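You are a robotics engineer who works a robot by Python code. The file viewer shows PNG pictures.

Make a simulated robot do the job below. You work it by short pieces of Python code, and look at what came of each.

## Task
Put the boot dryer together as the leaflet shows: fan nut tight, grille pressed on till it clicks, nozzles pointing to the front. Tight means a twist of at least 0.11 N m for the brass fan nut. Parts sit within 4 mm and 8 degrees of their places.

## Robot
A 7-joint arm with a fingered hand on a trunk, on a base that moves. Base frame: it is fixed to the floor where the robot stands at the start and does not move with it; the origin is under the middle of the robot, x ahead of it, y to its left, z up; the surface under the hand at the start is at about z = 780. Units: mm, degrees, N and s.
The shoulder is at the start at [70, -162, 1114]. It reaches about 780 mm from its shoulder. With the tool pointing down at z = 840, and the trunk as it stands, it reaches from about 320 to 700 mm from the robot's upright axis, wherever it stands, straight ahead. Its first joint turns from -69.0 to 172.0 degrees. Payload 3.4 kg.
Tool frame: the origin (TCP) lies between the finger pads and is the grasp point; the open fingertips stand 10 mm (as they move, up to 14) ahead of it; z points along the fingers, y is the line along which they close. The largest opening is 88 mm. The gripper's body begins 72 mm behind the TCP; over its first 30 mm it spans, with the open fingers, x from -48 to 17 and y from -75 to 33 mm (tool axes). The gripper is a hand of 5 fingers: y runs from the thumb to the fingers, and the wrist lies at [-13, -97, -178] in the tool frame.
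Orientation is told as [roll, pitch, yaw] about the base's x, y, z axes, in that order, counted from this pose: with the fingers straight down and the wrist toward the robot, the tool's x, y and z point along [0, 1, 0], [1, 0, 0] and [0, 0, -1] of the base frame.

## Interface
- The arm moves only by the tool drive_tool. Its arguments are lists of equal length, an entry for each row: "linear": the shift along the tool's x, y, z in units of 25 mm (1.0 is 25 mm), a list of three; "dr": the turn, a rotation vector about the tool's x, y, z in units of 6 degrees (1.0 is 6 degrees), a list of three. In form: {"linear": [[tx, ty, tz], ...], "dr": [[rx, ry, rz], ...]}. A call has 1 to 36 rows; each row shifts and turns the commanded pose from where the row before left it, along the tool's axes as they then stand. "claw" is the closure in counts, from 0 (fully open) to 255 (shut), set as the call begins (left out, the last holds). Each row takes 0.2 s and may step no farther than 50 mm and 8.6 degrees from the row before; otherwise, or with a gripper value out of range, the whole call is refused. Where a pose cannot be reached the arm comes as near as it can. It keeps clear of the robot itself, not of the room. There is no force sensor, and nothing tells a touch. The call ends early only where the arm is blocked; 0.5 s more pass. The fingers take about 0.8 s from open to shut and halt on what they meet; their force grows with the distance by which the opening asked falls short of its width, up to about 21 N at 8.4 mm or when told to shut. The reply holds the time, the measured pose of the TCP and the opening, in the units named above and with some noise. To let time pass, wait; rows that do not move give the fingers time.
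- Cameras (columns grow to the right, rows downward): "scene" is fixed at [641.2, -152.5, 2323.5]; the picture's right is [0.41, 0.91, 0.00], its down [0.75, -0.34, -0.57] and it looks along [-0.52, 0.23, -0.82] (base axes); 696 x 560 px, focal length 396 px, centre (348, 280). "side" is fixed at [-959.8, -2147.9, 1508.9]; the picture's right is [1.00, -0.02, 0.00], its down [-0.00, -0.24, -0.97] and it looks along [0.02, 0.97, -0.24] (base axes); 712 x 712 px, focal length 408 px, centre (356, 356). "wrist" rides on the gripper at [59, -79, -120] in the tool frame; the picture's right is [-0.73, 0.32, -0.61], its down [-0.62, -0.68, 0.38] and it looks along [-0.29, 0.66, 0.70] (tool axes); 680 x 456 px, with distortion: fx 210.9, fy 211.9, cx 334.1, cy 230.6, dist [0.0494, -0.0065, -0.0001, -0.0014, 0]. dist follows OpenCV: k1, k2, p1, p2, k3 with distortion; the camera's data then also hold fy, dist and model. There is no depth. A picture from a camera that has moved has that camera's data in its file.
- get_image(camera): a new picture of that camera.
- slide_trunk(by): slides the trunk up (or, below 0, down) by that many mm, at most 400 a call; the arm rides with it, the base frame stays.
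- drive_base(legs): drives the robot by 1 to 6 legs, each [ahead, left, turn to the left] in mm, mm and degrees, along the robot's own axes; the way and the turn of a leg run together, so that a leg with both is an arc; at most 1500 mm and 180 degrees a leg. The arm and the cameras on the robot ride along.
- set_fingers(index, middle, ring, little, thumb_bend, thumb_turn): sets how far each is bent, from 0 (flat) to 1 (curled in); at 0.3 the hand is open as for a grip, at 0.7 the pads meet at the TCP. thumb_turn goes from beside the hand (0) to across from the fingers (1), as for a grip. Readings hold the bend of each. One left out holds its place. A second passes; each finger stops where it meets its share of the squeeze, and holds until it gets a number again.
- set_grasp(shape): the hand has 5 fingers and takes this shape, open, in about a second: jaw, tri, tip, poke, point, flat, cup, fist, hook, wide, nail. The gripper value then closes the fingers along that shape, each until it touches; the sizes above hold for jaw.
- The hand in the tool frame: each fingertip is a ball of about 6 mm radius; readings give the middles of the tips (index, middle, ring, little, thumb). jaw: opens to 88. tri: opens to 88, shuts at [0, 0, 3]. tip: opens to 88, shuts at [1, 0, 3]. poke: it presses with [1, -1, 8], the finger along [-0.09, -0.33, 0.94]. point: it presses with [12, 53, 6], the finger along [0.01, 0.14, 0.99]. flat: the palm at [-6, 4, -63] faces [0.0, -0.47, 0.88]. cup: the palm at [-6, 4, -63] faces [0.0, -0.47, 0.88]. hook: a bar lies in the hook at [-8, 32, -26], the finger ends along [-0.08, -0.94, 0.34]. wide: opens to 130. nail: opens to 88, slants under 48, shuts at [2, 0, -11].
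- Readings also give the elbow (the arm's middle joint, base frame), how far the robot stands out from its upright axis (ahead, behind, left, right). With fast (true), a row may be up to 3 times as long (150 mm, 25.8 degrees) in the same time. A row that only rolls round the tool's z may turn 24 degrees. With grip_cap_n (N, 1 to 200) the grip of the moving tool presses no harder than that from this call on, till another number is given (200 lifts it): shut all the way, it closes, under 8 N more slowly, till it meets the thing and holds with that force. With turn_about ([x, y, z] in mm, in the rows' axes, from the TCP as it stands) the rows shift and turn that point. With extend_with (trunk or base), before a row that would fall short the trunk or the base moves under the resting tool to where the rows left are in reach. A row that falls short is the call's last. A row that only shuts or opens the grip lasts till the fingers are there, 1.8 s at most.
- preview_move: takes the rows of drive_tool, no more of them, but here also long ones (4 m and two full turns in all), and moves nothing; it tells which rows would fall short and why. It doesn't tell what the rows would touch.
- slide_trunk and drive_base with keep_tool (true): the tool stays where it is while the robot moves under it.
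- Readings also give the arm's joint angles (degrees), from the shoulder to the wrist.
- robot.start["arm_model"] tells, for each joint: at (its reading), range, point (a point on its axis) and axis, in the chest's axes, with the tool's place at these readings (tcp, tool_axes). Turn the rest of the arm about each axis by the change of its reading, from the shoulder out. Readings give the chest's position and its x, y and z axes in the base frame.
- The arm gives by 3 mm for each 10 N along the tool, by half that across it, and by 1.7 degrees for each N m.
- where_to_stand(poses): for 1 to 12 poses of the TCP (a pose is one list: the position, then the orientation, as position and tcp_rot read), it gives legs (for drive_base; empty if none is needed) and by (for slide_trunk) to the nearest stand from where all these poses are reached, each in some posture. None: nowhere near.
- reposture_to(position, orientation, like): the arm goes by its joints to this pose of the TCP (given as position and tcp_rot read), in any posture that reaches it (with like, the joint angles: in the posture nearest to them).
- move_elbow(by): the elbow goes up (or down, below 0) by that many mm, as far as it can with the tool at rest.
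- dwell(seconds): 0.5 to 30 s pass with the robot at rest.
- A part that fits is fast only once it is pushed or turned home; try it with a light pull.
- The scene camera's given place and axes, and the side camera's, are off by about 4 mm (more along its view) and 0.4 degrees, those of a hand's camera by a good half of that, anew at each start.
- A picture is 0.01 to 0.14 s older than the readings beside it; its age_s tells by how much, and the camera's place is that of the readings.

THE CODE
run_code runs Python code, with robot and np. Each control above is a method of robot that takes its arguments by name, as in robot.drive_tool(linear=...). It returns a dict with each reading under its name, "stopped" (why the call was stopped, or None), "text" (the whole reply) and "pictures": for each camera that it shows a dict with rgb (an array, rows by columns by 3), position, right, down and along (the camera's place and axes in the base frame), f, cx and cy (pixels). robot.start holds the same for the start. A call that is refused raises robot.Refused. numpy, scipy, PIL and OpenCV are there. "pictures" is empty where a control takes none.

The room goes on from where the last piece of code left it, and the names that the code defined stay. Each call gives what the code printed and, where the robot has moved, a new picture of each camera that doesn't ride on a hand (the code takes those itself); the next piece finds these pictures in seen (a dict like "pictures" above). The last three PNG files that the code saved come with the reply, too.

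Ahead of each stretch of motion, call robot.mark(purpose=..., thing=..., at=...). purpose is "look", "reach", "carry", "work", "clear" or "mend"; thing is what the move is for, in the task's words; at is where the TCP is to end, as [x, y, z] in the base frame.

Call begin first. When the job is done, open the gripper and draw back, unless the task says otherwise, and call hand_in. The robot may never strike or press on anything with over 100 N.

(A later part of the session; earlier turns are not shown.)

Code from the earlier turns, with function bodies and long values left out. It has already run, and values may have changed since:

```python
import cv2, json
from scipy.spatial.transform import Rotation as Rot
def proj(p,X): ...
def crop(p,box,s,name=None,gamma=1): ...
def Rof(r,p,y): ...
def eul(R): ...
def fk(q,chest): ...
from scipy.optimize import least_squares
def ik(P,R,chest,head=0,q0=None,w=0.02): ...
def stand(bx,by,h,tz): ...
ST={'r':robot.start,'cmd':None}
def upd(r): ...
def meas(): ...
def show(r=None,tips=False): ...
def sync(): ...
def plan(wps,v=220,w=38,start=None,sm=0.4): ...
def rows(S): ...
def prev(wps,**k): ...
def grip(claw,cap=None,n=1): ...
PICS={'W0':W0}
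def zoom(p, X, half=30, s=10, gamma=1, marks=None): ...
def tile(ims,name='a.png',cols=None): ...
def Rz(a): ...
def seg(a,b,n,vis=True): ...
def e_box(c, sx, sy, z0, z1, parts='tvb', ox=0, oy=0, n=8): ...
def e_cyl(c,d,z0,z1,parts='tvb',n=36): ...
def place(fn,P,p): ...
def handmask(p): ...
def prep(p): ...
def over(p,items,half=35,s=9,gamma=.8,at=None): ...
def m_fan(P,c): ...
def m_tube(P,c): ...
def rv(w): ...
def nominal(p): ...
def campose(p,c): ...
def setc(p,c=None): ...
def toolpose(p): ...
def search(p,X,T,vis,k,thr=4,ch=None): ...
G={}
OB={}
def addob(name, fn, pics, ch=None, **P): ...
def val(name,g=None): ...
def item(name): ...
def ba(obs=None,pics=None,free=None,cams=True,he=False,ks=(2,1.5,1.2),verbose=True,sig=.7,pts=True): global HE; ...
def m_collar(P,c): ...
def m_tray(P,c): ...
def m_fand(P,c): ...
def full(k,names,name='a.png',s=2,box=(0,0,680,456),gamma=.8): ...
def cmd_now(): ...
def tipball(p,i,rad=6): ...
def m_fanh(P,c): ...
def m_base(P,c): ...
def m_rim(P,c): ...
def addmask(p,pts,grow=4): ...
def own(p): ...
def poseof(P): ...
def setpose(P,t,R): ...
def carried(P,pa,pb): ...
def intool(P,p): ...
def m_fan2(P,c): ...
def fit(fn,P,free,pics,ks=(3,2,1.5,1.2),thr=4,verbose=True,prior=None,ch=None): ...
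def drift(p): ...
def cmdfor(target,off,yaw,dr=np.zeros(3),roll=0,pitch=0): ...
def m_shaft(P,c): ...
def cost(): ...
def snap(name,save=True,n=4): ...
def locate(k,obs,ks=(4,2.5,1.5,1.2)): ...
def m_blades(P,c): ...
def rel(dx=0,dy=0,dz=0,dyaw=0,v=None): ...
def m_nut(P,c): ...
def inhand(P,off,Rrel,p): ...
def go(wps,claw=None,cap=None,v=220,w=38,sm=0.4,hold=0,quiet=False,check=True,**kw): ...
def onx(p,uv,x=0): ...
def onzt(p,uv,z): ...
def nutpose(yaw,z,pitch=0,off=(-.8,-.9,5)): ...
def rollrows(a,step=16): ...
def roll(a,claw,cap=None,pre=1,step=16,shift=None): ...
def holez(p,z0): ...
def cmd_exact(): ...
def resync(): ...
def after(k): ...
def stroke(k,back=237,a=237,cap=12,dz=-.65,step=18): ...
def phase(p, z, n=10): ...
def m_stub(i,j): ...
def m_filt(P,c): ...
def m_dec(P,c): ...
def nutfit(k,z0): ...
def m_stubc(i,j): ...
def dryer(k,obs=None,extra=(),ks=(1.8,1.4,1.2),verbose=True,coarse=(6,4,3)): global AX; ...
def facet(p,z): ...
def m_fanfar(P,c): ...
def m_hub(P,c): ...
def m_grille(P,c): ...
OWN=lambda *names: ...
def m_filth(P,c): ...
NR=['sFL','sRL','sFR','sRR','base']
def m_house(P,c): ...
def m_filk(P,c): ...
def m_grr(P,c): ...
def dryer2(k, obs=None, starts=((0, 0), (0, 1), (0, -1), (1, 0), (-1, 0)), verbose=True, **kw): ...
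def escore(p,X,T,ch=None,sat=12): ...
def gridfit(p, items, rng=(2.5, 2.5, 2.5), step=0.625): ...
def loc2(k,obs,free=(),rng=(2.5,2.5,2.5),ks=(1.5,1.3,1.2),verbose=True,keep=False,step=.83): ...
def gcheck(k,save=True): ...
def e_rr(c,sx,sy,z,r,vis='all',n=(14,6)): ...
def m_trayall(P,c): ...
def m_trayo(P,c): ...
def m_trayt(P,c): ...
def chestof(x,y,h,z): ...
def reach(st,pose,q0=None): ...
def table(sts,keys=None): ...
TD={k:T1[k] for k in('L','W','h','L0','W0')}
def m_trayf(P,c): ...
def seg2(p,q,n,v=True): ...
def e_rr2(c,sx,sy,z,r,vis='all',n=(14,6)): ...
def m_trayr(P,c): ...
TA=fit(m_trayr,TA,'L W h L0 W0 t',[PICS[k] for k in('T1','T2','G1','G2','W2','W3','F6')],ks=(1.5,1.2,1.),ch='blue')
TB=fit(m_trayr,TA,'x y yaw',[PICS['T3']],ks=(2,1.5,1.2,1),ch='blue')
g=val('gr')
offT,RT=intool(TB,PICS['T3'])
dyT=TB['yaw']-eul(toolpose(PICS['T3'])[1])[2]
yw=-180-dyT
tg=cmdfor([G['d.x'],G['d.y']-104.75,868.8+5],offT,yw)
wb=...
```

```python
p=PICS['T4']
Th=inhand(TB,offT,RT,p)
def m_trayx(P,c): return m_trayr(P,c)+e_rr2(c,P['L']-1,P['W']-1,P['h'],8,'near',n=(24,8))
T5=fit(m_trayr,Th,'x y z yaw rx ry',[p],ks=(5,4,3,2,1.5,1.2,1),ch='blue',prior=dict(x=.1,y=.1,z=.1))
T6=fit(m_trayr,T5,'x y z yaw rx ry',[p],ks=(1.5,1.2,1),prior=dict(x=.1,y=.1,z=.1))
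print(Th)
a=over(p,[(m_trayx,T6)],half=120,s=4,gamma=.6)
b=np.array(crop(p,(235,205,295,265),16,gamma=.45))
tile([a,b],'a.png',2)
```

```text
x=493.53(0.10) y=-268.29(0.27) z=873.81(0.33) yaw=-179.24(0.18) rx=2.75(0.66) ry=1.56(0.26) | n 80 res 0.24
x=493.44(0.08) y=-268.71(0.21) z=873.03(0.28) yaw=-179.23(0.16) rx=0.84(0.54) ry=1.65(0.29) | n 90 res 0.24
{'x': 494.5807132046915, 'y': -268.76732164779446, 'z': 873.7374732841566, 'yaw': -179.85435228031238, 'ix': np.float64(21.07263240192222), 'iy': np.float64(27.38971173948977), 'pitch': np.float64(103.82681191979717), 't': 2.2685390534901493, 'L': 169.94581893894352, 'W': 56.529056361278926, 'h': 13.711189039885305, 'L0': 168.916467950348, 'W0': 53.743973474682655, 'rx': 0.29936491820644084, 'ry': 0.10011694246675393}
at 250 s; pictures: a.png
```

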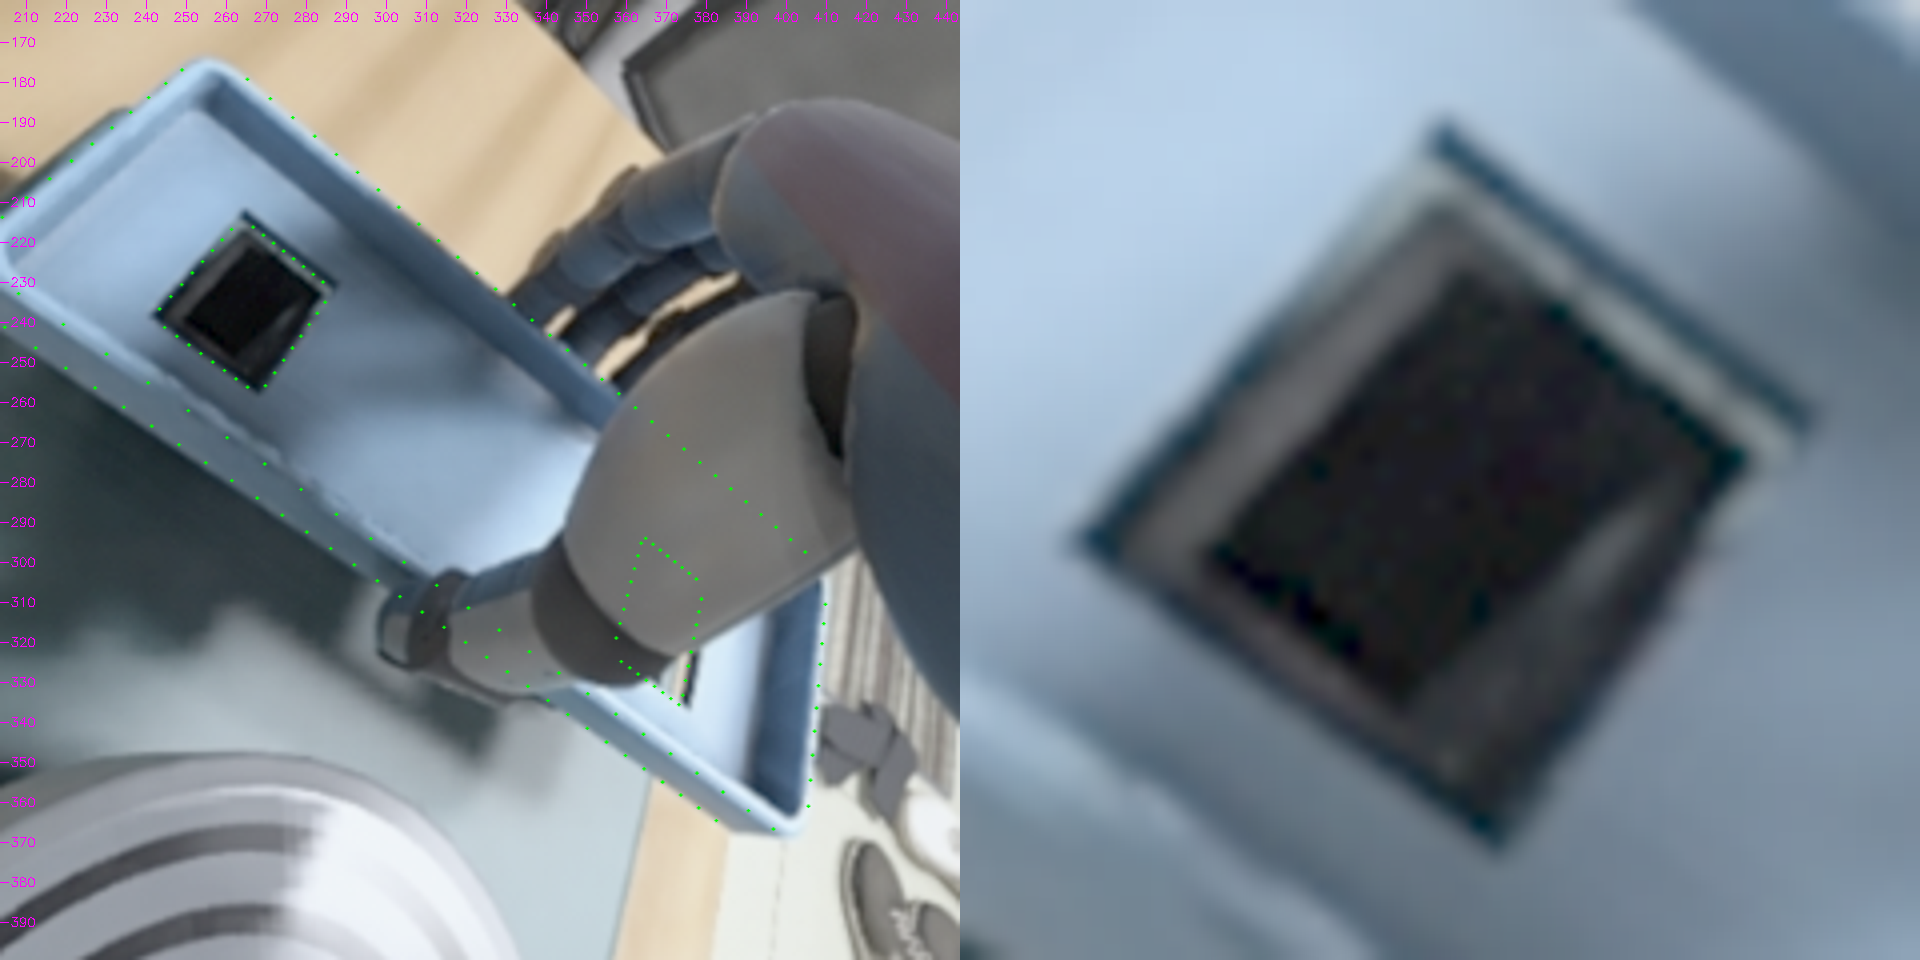

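```python
def m_stubt(i,j):
    def f(P,c):
        k=dict(ox=i*P['px']/2,oy=j*P['py']/2,n=10)
        return e_box(c,P['sx'],P['sy'],0,P['h'],'T',**k)+e_box(c,P['ix'],P['iy'],0,P['h'],'t',**k)
    return f
for nm,(i,j) in dict(FL=(-1,1),RL=(1,1),FR=(-1,-1),RR=(1,-1)).items():
    OB['st'+nm]={**OB['s'+nm],'fn':m_stubt(i,j),'pics':[],'m':dict(OB['s'+nm]['m'])}
def polymask(p,pts,val=1,grow=3):
    prep(p);p.setdefault('m0',p['m'].copy())
    h=cv2.convexHull(np.array(pts).round().astype(np.int32));m=np.zeros_like(p['m']);cv2.fillPoly(m,[h],1)
    if grow>0: m=cv2.dilate(m,np.ones((2*grow+1,)*2,np.uint8))
    if grow<0: m=cv2.erode(m,np.ones((-2*grow+1,)*2,np.uint8))
    p['m']=np.where(m>0,val if val else p['m0'],p['m']).astype(p['m'].dtype)
def unmask(p):
    if 'm0' in p: p['m']=p['m0'].copy()
def boxpts(P,sx,sy,z0,z1,ox=0,oy=0):
    t,R=poseof(P);return np.array([[ox+a*sx/2,oy+b*sy/2,z] for a in(-1,1) for b in(-1,1) for z in(z0,z1)])@R.T+t
def traymask(p,T):
    unmask(p);polymask(p,proj(p,boxpts(T,T['L'],T['W'],0,T['h'])),1,2)
    for s in(-1,1): polymask(p,proj(p,boxpts(T,T['ix'],T['iy'],1,1,ox=s*T['pitch']/2)),0,-1)
offT,RT=intool(T6,p)
traymask(p,T6)
loc2('T4',['grD','base','stRR'])
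Th=inhand(T6,offT,RT,p)
def holes(T,side):
    t,R=poseof(T);o=[]
    for s in(-1,1):
        h=t+R@np.array([s*T['pitch']/2,0,0]);sg=np.sign(h[0]-G['d.x'])
        c=np.array([G['d.x'],G['d.y'],0])+Rz(G['d.yaw'])@np.array([sg*51.91,side*104.75,0])
        o.append((sg,h-c))
    return [x[1] for x in sorted(o,key=lambda a:a[0])]
print('front, rear',holes(Th,-1))
tile([over(p,[item('stRR')],half=30,s=14,gamma=.45),full('T4',['grD','base'],None,s=2,box=(0,150,420,456))],'a.png',2)
```

```text
T4 c-HE [-0.68  0.32 -0.91  0.01 -0.02 -0.04] sd [0.11 0.12 0.27]
res grD/T4:26:0.31 base/T4:7:1.21 stRR/T4:48:0.68
grid [ 0.82 -0.01 -1.67] tool [ 495.57 -270.17  887.31] [ -0.15   0.26 -88.1 ] drift [ 1.79  0.58  0.84 -0.15  0.26  0.18]
front, rear [array([  0.63,  -0.04, 875.44]), array([  0.58,   1.43, 872.44])]
at 250 s; pictures: a.png
```

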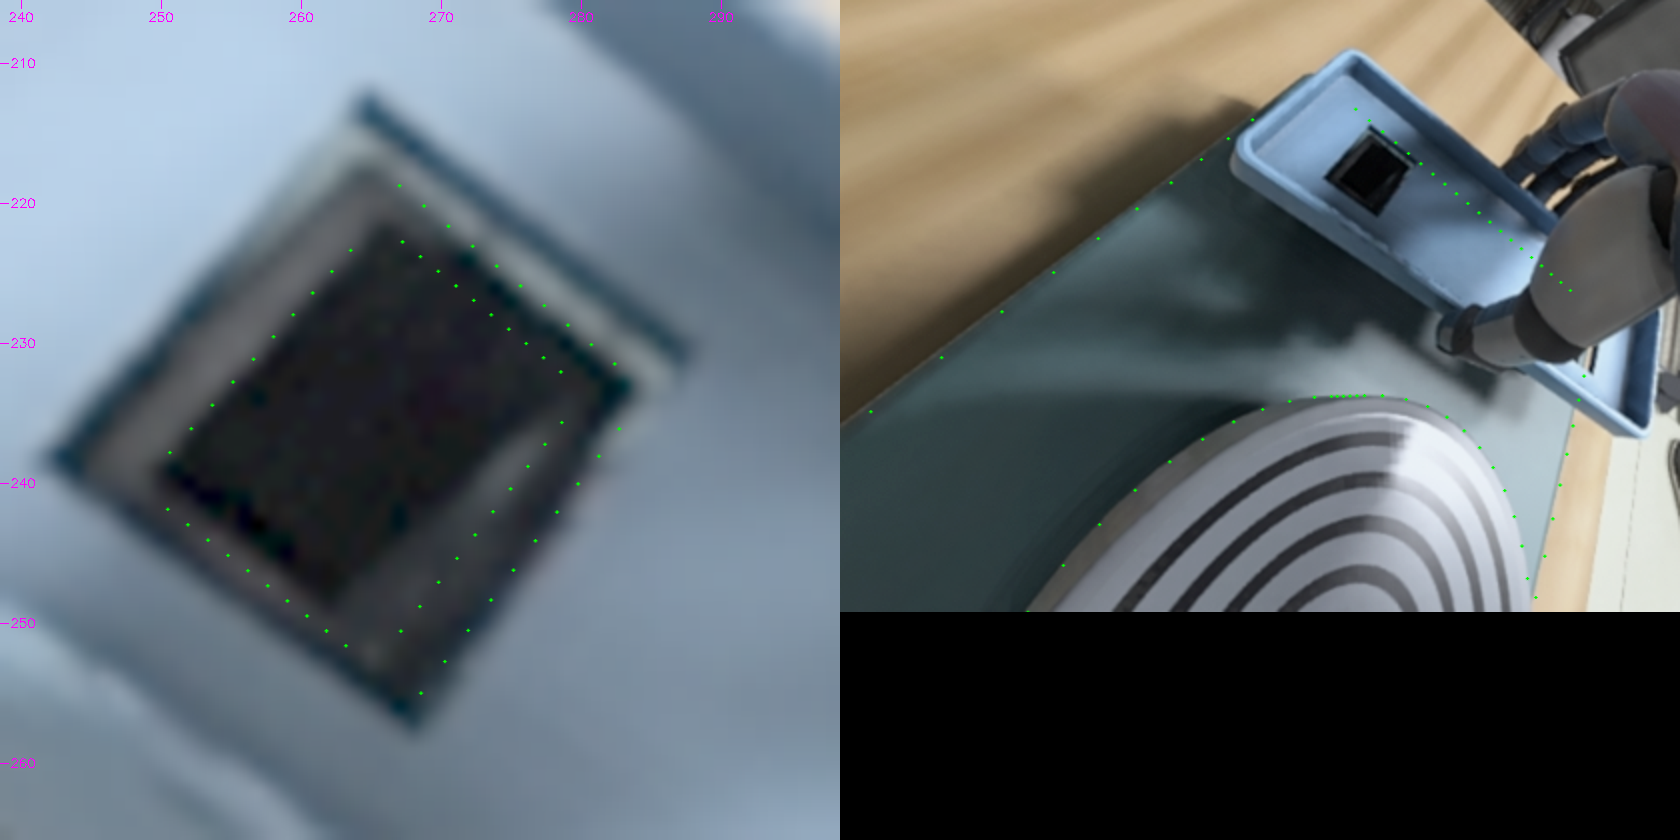

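```python
def fixcmd(T,tgt,yawt,lev=1.0):
    # command that brings the held part (pose T seen in picture with the present cmd) to tgt, level, with yaw yawt
    t,R=poseof(T);Rt=Rz(yawt);dR=Rt@R.T
    rvv=Rot.from_matrix(dR).as_rotvec();rvv[:2]*=lev;dR=Rot.from_rotvec(rvv).as_matrix()
    tt,Rtool=toolpose(PICS[LAST[0]]);tn=np.array(tgt,float)+dR@(tt-t)
    c=ST['cmd'];e=eul(dR@Rof(*c[3:]));e[2]+=360*np.round((c[5]-e[2])/360)
    return np.r_[c[:3]+tn-tt,e]
LAST=['T4']
def tcheck(k,side,stub,save=True):
    global offT,RT,Th
    p=snap(k,False);LAST[0]=k;Th=inhand(Th,offT,RT,p)
    T=fit(m_trayr,Th,'x y z yaw rx ry',[p],ks=(3,2,1.5,1.2,1),prior=dict(x=.2,y=.2,z=.2))
    offT,RT=intool(T,p);traymask(p,T);loc2(k,['grD','base']+stub)
    Th=inhand(T,offT,RT,p);print('front, rear',holes(Th,side),'rx %.2f ry %.2f yaw %.2f'%(Th['rx'],Th['ry'],Th['yaw']))
    if save: tile([over(p,[item(stub[0]),(m_tray,Th)],half=30,s=14,gamma=.45),full(k,['grD','base',(m_trayr,Th)]+stub[1:],None,s=2,box=(0,100,440,456))],'a.png',2)
c=fixcmd(Th,[G['d.x'],G['d.y']-104.75,870.8],180,1.0);print(c,c-ST['cmd'])
go([tuple(c)],v=10,w=4,hold=1)
tcheck('T5',-1,['stRR'])
```

```text
[ 492.77 -271.28  883.42    1.64   -0.9   -89.09] [-1.01 -0.53 -3.05  1.64 -0.9  -0.81]
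t 251.3 pos [493.2, -270.2, 882.3] rot [1.5, -1.0, -88.8] open 52.4 stop None q [72.0, 96.0, -108.7, 80.3, 56.3, -64.3, 118.1] chest [3.4, 236.7, 1215.1]
  cmd [ 492.77 -271.28  883.42    1.64   -0.9   -89.09] meas-cmd [ 0.43  1.08 -1.12 -0.14 -0.1   0.29]
x=491.05(0.10) y=-269.69(0.23) z=870.17(0.31) yaw=180.76(0.14) rx=-0.74(0.59) ry=-1.06(0.24) | n 98 res 0.29

T5 c-HE [ 0.42  0.09 -0.22  0.01 -0.   -0.03] sd [0.12 0.12 0.26]
res grD/T5:26:0.20 stRR/T5:41:0.34
grid [-0.84 -0.01 -0.01] tool [ 493.76 -271.02  883.6 ] [  1.48  -1.03 -88.89] drift [ 0.99  0.26  0.18 -0.16 -0.13  0.2 ]
front, rear [array([ -0.68,  -0.73, 869.45]), array([ -0.7 ,   0.7 , 871.35])] rx -0.73 ry -1.06 yaw -179.21
at 251 s; pictures: scene, side, a.png
```

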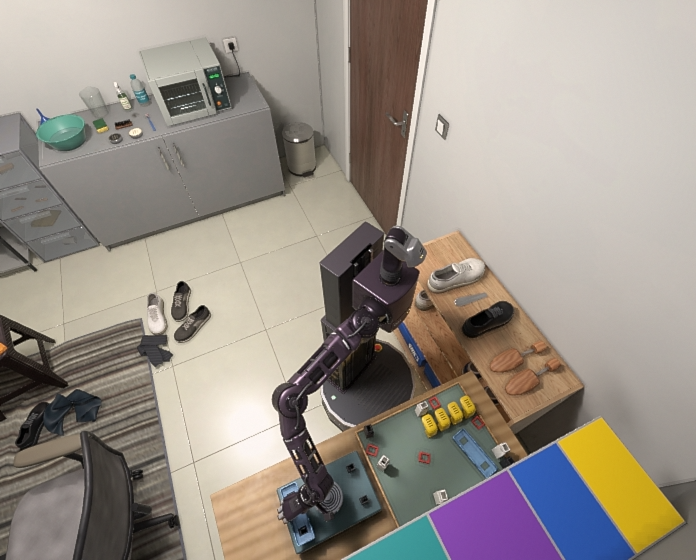

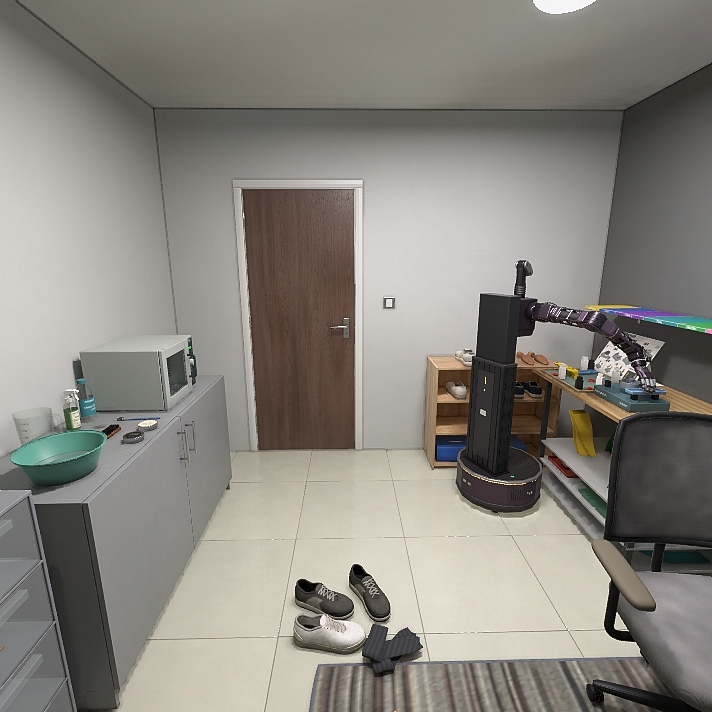

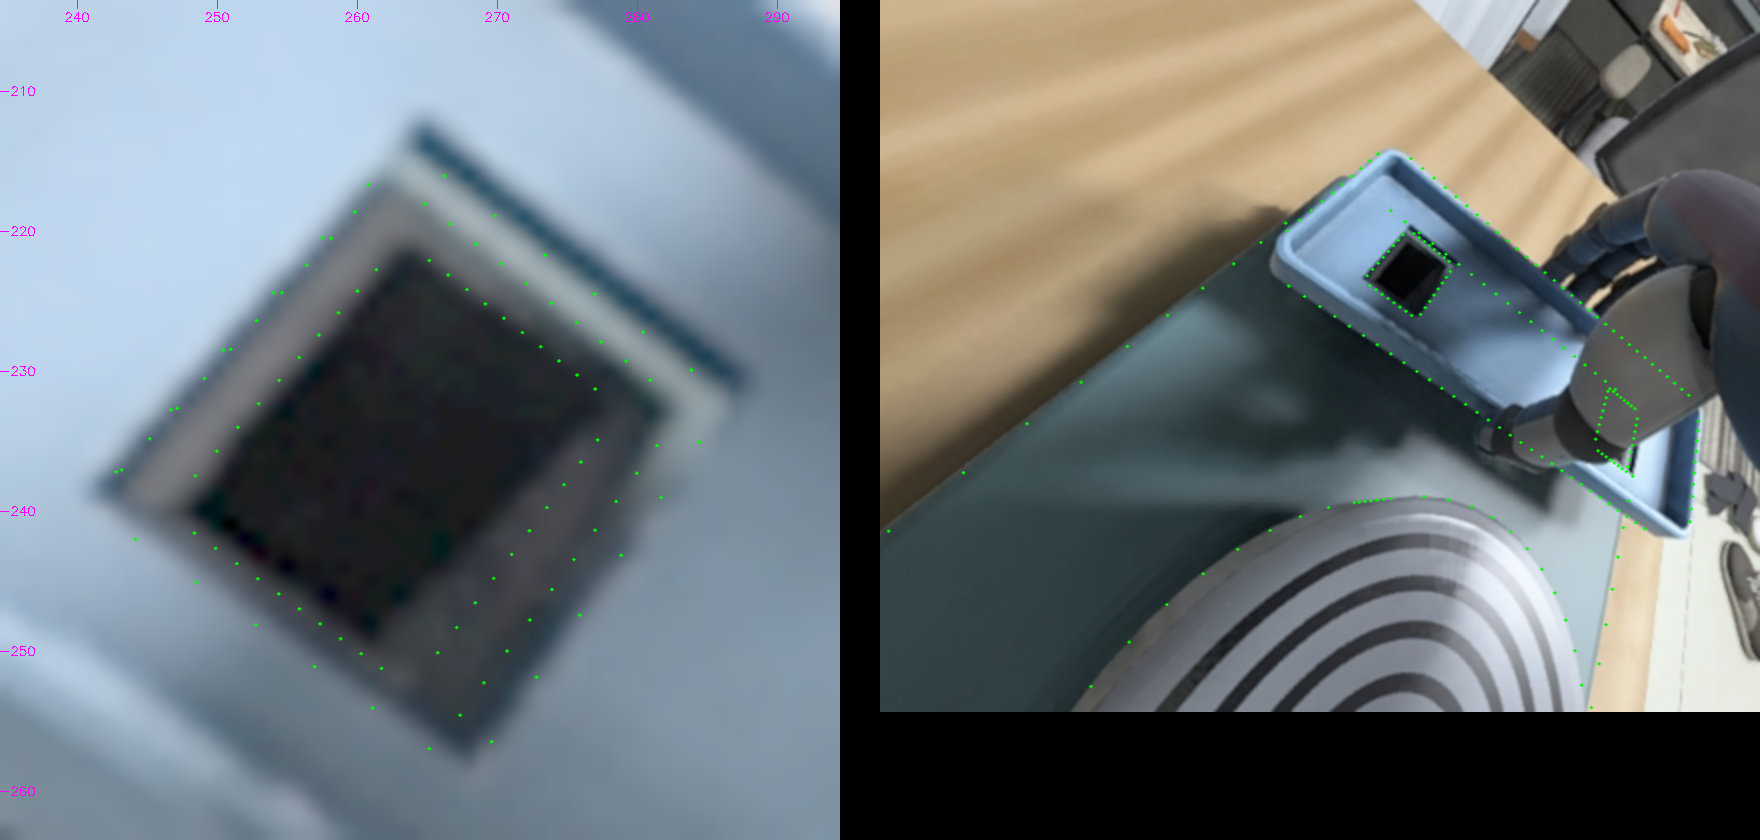

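```python
ims=[]
for box in [(185,165,305,275),(325,290,425,380)]:
    for k in ['T3','T4','T5']:
        ims.append(np.array(crop(PICS[k],box,5,gamma=.6)))
tile(ims,'a.png',3)
def edgecol(k,pts):
    p=PICS[k];prep(p);g=p['g'];return
for k in ['T3','T4','T5']:
    p=PICS[k];unmask(p);T0=inhand(Th,offT,RT,p)
    for ch in('blue',None):
        T=fit(m_trayr,T0,'x y z yaw rx ry',[p],ks=(3,2,1.5,1.2,1),prior=dict(x=.2,y=.2,z=.2),ch=ch,verbose=False)
        o,R=intool(T,p);print(k,ch,o,np.degrees(Rot.from_matrix(R@RT.T).as_rotvec()))
```

```text
T3 blue [-1.64 -1.34 12.33] [0.47 0.87 1.21]
T3 None [-1.84 -1.86 12.01] [0.94 1.12 1.06]
T4 blue [-2.6  -1.55 12.63] [ 2.23 -0.95  0.83]
T4 None [-2.54 -1.26 13.42] [-0.59 -0.21  0.08]
T5 blue [-2.64 -1.   13.44] [ 0.43 -1.08  0.73]
T5 None [-2.61 -1.54 13.1 ] [ 0.01  0.01 -0.  ]
at 251 s; pictures: a.png
```

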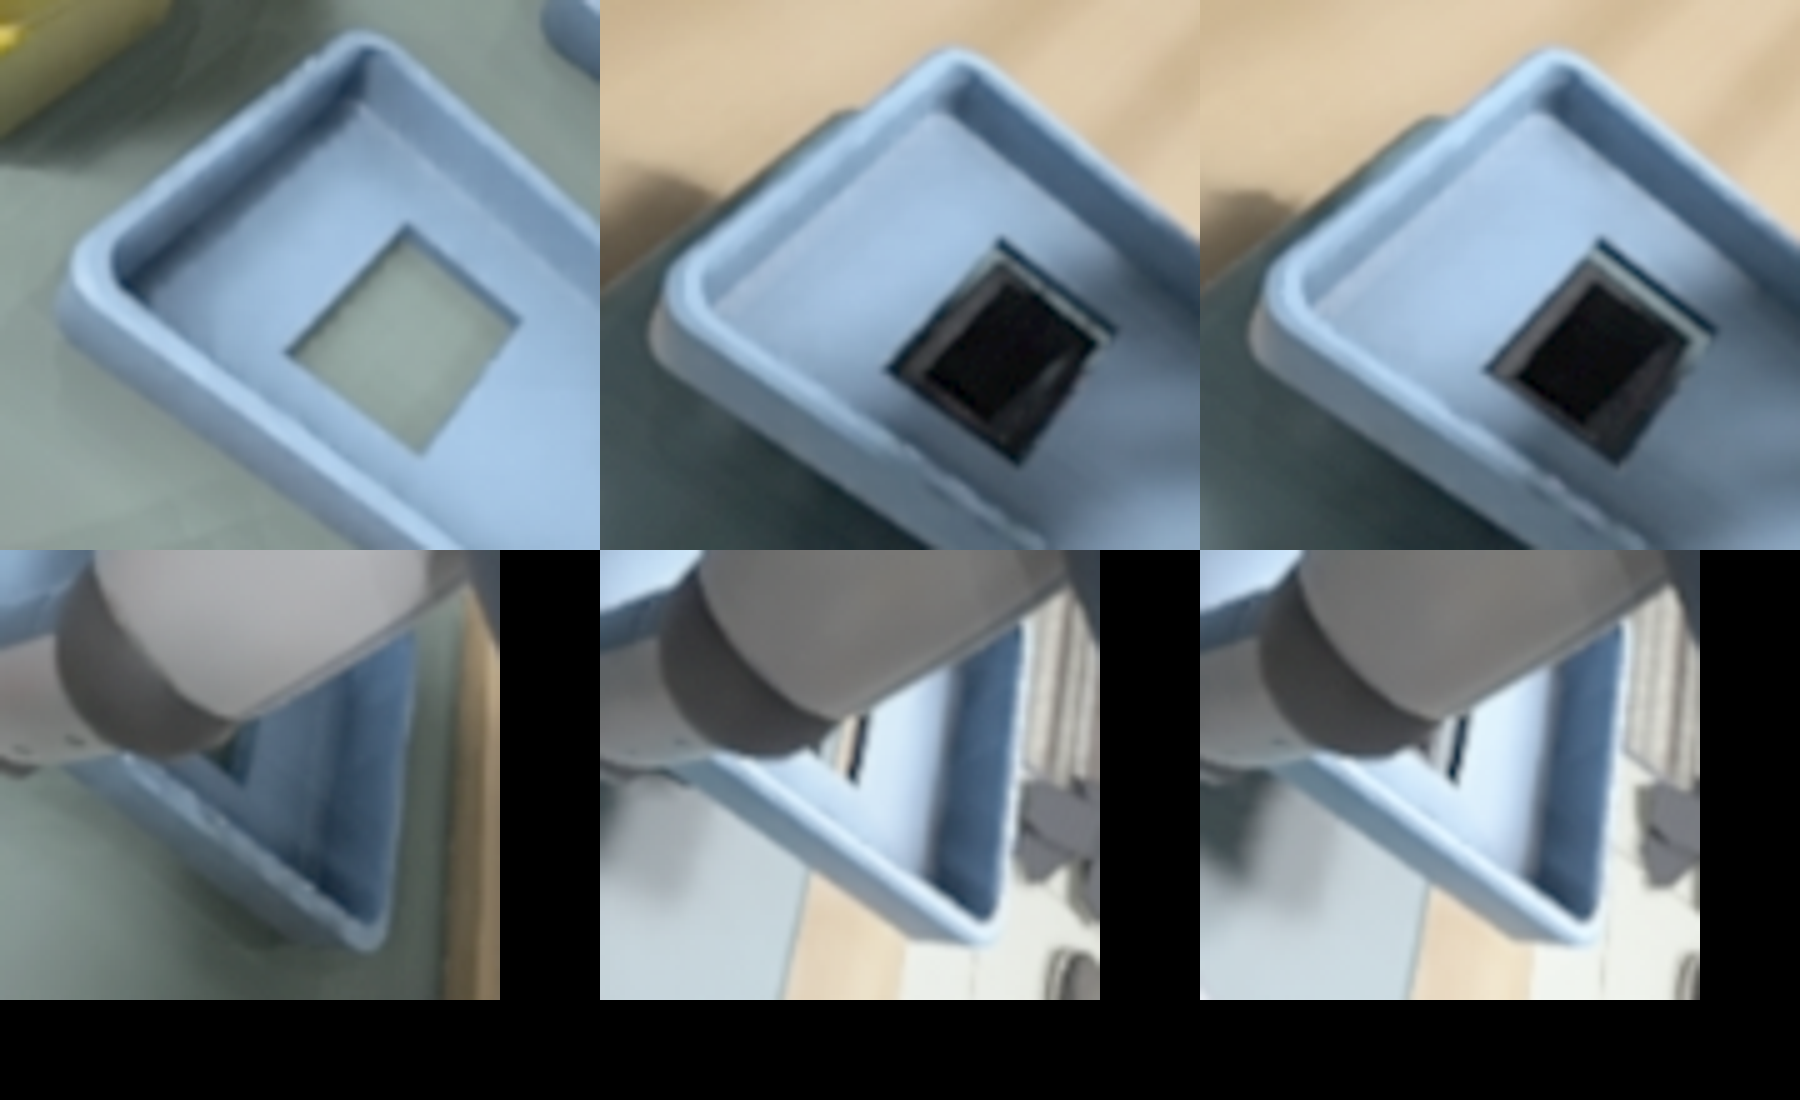

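```python
def corner_fit(Tref,pref,p,loc,d_uv,T0):
    # loc: points in the part's frame; d_uv: their shift in the picture since pref
    t,R=poseof(Tref);uv=proj(pref,np.array(loc)@R.T+t)+d_uv
    def f(x):
        Q=dict(T0);Q.update(zip(['x','y','z','rx','ry','yaw'],x));t,R=poseof(Q)
        return np.r_[(proj(p,np.array(loc)@R.T+t)-uv).ravel(),(x[:5]-x0[:5])*[.1,.1,.3,.2,.05]]
    x0=np.array([T0[k] for k in['x','y','z','rx','ry','yaw']]);s=least_squares(f,x0)
    print('res',s.fun[:-5].round(1),'sd',(np.sqrt(np.diag(np.linalg.inv(s.jac.T@s.jac)))*.3).round(2))
    Q=dict(T0);Q.update(zip(['x','y','z','rx','ry','yaw'],map(float,s.x)));return Q
a,b=21.07/2,27.39/2;h=-51.91
loc=[(h-a,b,2.3),(h-a,-b,2.3),(h+a,-b,2.3),(h+a,b,2.3),(-h+a,-b,2.3),(83,-26.5,13.7),(-83,26.5,13.7),(-83,-26.5,13.7)]
d=np.array([(400-408,238-222),(283-284,369-352),(418-421,467-458),(518-523,331-321),(257-246,786-787),(385-372,948-950),(354-362,48-32),(64-68,280-262)])/5
t,R=poseof(TB);print(proj(PICS['T3'],np.array(loc)@R.T+t))
oT3,RT3=intool(TB,PICS['T3'])
Tc=corner_fit(TB,PICS['T3'],PICS['T5'],loc,d,inhand(TB,oT3,RT3,PICS['T5']))
print(holes(Tc,-1),Tc['rx'],Tc['ry'],Tc['yaw'])
```

```text
[[265.84 209.4 ]
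 [241.33 235.47]
 [268.35 255.97]
 [288.69 228.5 ]
 [373.14 337.26]
 [399.84 369.69]
 [258.41 170.64]
 [198.71 218.94]]
res [ 0.4 -0.4 -0.4 -0.5  0.3  0.3  0.1  0.  -0.3  0.2  0.2 -0.1 -0.4  0.3  0.1  0.2] sd [0.07 0.21 0.23 0.43 0.31 0.16]
[array([ -0.47,  -0.2 , 870.14]), array([ -0.47,  -0.43, 870.13])] -0.21359835263110907 0.004798919810464661 179.87553424390137
at 251 s; pictures: none, as the robot has not moved
```

```python
offT,RT=intool(Tc,PICS['T5']);Th=Tc
go([rel(0.5,0.1,-0.8,-0.2),rel(0.5,0.1,-7,-0.2)],v=12,w=4);show(tips=True)
p=snap('T6',False);Th=inhand(Th,offT,RT,p);traymask(p,Th);loc2('T6',['grD','base','stRR'])
Th=inhand(Th,offT,RT,p);print(holes(Th,-1))
ims=[]
for box in [(185,165,305,275),(325,290,425,380)]:
    for k in ['T5','T6']:
        ims.append(np.array(crop(PICS[k],box,6,gamma=.6)))
tile(ims,'a.png',2)
```

```text
t 252.4 pos [492.9, -271.2, 876.7] rot [1.5, -1.0, -88.9] open 51.3 stop None q [71.3, 95.3, -109.5, 79.6, 56.4, -63.1, 119.1] chest [3.6, 236.7, 1215.1]
  cmd [ 493.27 -271.18  876.42    1.64   -0.9   -89.29] meas-cmd [-0.37 -0.02  0.28 -0.14 -0.1   0.39]
t 252.4 pos [492.9, -271.2, 876.7] rot [1.5, -1.0, -88.9] open 51.3 stop None q [71.3, 95.3, -109.5, 79.6, 56.4, -63.1, 119.1] chest [3.6, 236.7, 1215.1]
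  cmd [ 493.27 -271.18  876.42    1.64   -0.9   -89.29] meas-cmd [-0.37 -0.02  0.28 -0.14 -0.1   0.39]
  tips [[5.2, 31.1, 2.9], [-8.9, 31.9, 3.2], [-22.8, 30.9, 0.5], [-36.0, 28.1, -10.5], [0.4, -33.2, 3.4]] bend [0.47, 0.47, 0.47, 0.52, 0.46, 1.0]

T6 c-HE [ 0.43 -0.21  0.09  0.01 -0.02 -0.03] sd [0.1  0.1  0.27]
res grD/T6:26:0.30 base/T6:9:0.73 stRR/T6:40:0.19
grid [-0.84 -0.84 -1.67] tool [ 492.95 -271.25  876.04] [  1.49  -0.98 -89.04] drift [-0.32 -0.07 -0.38 -0.16 -0.08  0.24]
[array([ -1.28,  -0.28, 862.58]), array([ -1.28,  -0.78, 862.58])]
at 252 s; pictures: scene, side, a.png
```

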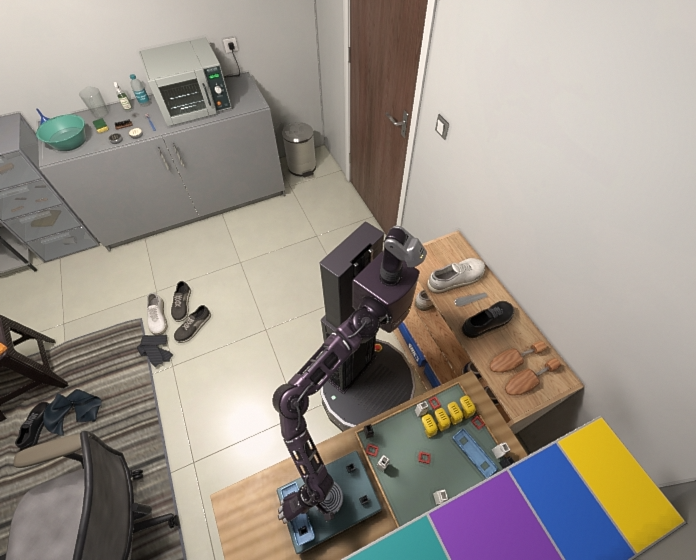

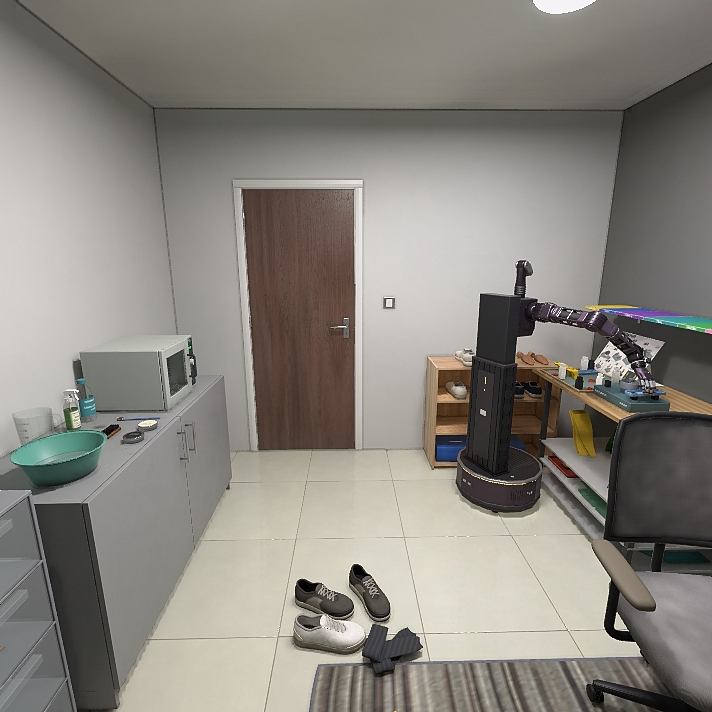

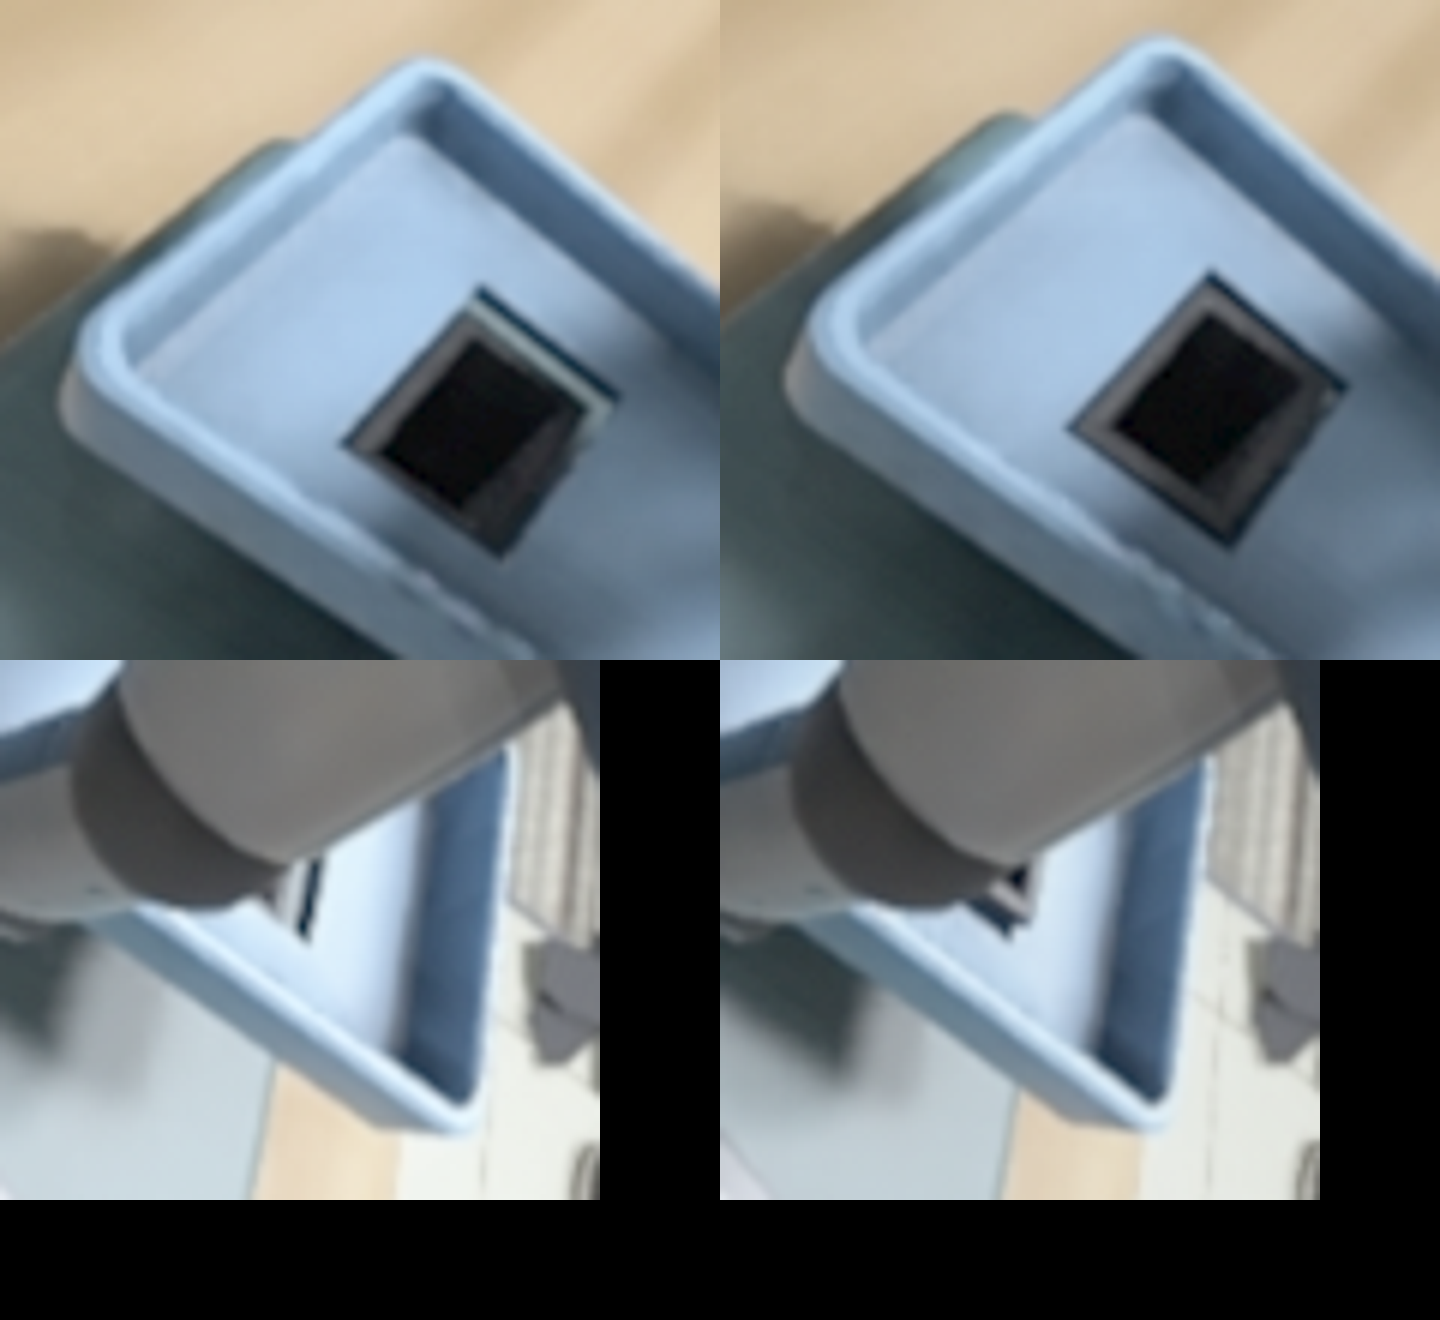

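```python
d=np.array([(491-479,268-286),(346-340,427-442),(511-501,550-560),(631-622,388-397),(291-309,941-942),(445-462,1133-1135),(440-425,36-57),(87-79,318-338)])/6
Tc2=corner_fit(Tc,PICS['T5'],PICS['T6'],loc,d,inhand(Tc,offT,RT,PICS['T6']))
print(holes(Tc2,-1),Tc2['rx'],Tc2['ry'],Tc2['yaw'])
p=PICS['T6']
tile([over(p,[item('stRR')],half=30,s=14,gamma=.45),np.array(crop(p,(235,203,295,263),14,gamma=.45))],'a.png',2)
```

```text
res [-0.4  0.3  0.3  0.  -0.5  0.1 -0.2 -0.3  0.8 -0.  -0.5  0.1  0.  -0.3  0.4  0. ] sd [0.07 0.22 0.24 0.42 0.3  0.15]
[array([ -0.76,  -0.35, 861.09]), array([ -0.86,  -0.74, 865.8 ])] -0.4329901459593714 -2.5990234101730794 179.78488483371527
at 252 s; pictures: a.png
```

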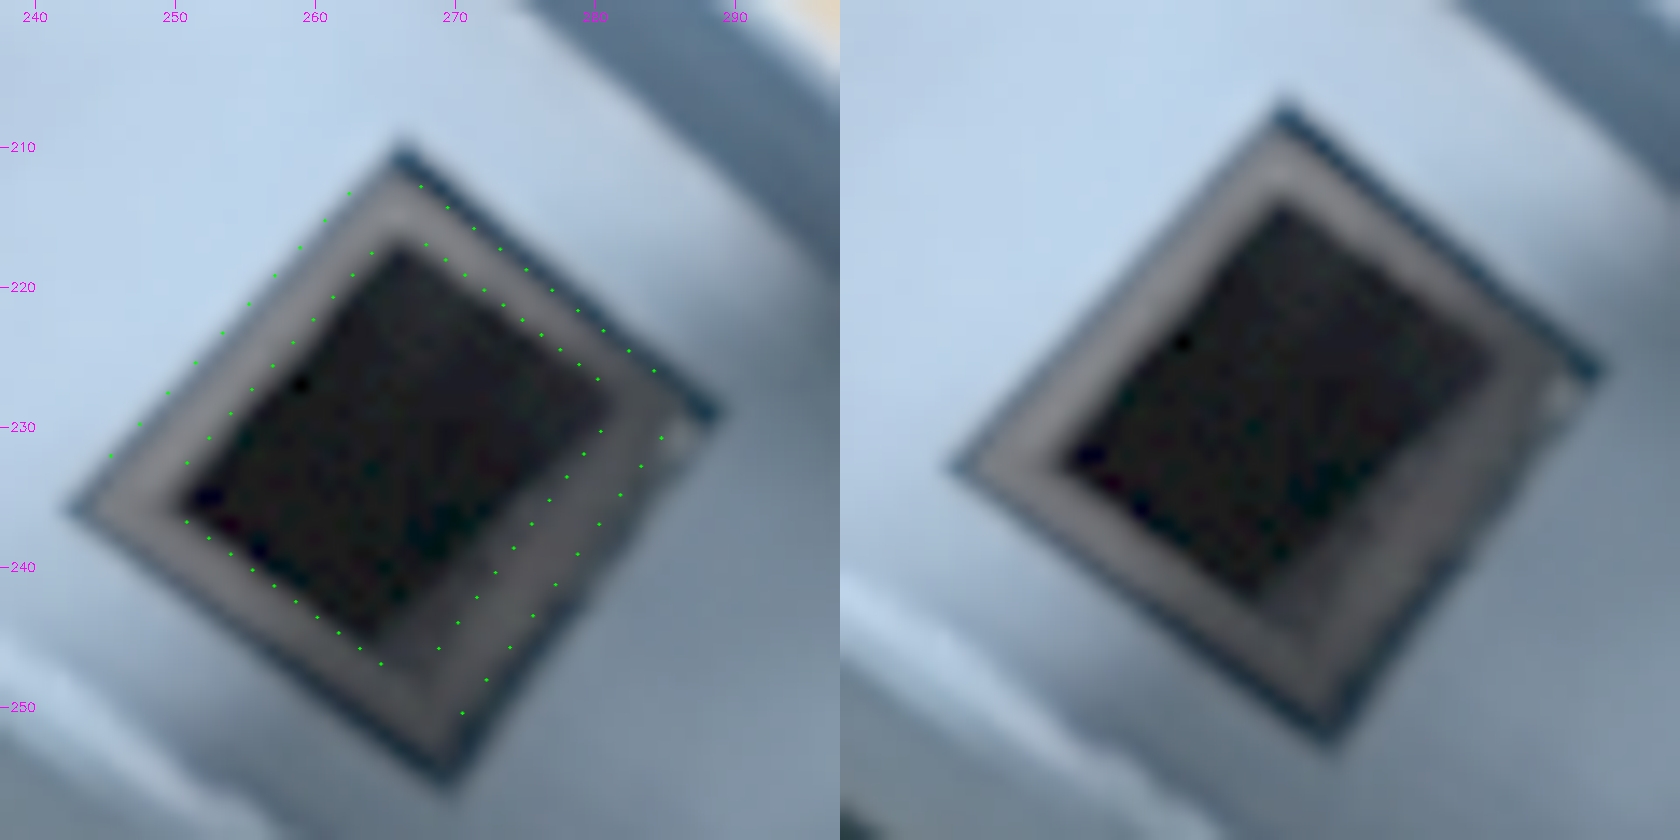

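```python
offT,RT=intool(Tc2,PICS['T6']);Th=Tc2
c=ST['cmd'].copy()
go([tuple(c+[1.3,0.5,0,0,0,0.1])+(5,),tuple(c+[1.5,0.5,-7,-2.0,0,0.1])],v=14,w=5);show(tips=True)
p=snap('T7',False);Th=inhand(Th,offT,RT,p);traymask(p,Th);loc2('T7',['grD','base','stRR'])
Th=inhand(Th,offT,RT,p);print(holes(Th,-1))
ims=[]
for box in [(185,165,305,275),(325,290,425,380)]:
    for k in ['T6','T7']:
        ims.append(np.array(crop(PICS[k],box,6,gamma=.6)))
tile(ims,'a.png',2)
```

```text
t 253.9 pos [494.7, -270.7, 868.8] rot [-0.3, -1.1, -88.9] open 51.3 stop None q [70.5, 93.0, -110.1, 76.9, 58.1, -63.0, 117.7] chest [3.6, 236.8, 1215.1]
  cmd [ 494.77 -270.68  869.42   -0.36   -0.9   -89.19] meas-cmd [-0.07 -0.02 -0.62  0.06 -0.2   0.29]
t 253.9 pos [494.7, -270.7, 868.8] rot [-0.3, -1.1, -88.9] open 51.3 stop None q [70.5, 93.0, -110.1, 76.9, 58.1, -63.0, 117.7] chest [3.6, 236.8, 1215.1]
  cmd [ 494.77 -270.68  869.42   -0.36   -0.9   -89.19] meas-cmd [-0.07 -0.02 -0.62  0.06 -0.2   0.29]
  tips [[5.2, 31.1, 2.9], [-8.9, 31.9, 3.2], [-22.8, 30.9, 0.5], [-36.0, 28.1, -10.5], [0.4, -33.2, 3.4]] bend [0.47, 0.47, 0.47, 0.52, 0.46, 1.0]

T7 c-HE [ 0.07 -0.59  0.49  0.02 -0.02 -0.05] sd [0.12 0.11 0.26]
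res grD/T7:25:0.22 base/T7:7:1.03 stRR/T7:25:0.50
grid [-0.01 -0.84 -0.01] tool [ 494.83 -270.79  868.69] [ -0.31  -1.06 -88.93] drift [ 0.06 -0.11 -0.73  0.04 -0.16  0.26]
[array([  0.68,   0.  , 855.41]), array([  0.67,  -0.23, 856.87])]
at 254 s; pictures: scene, side, a.png
```

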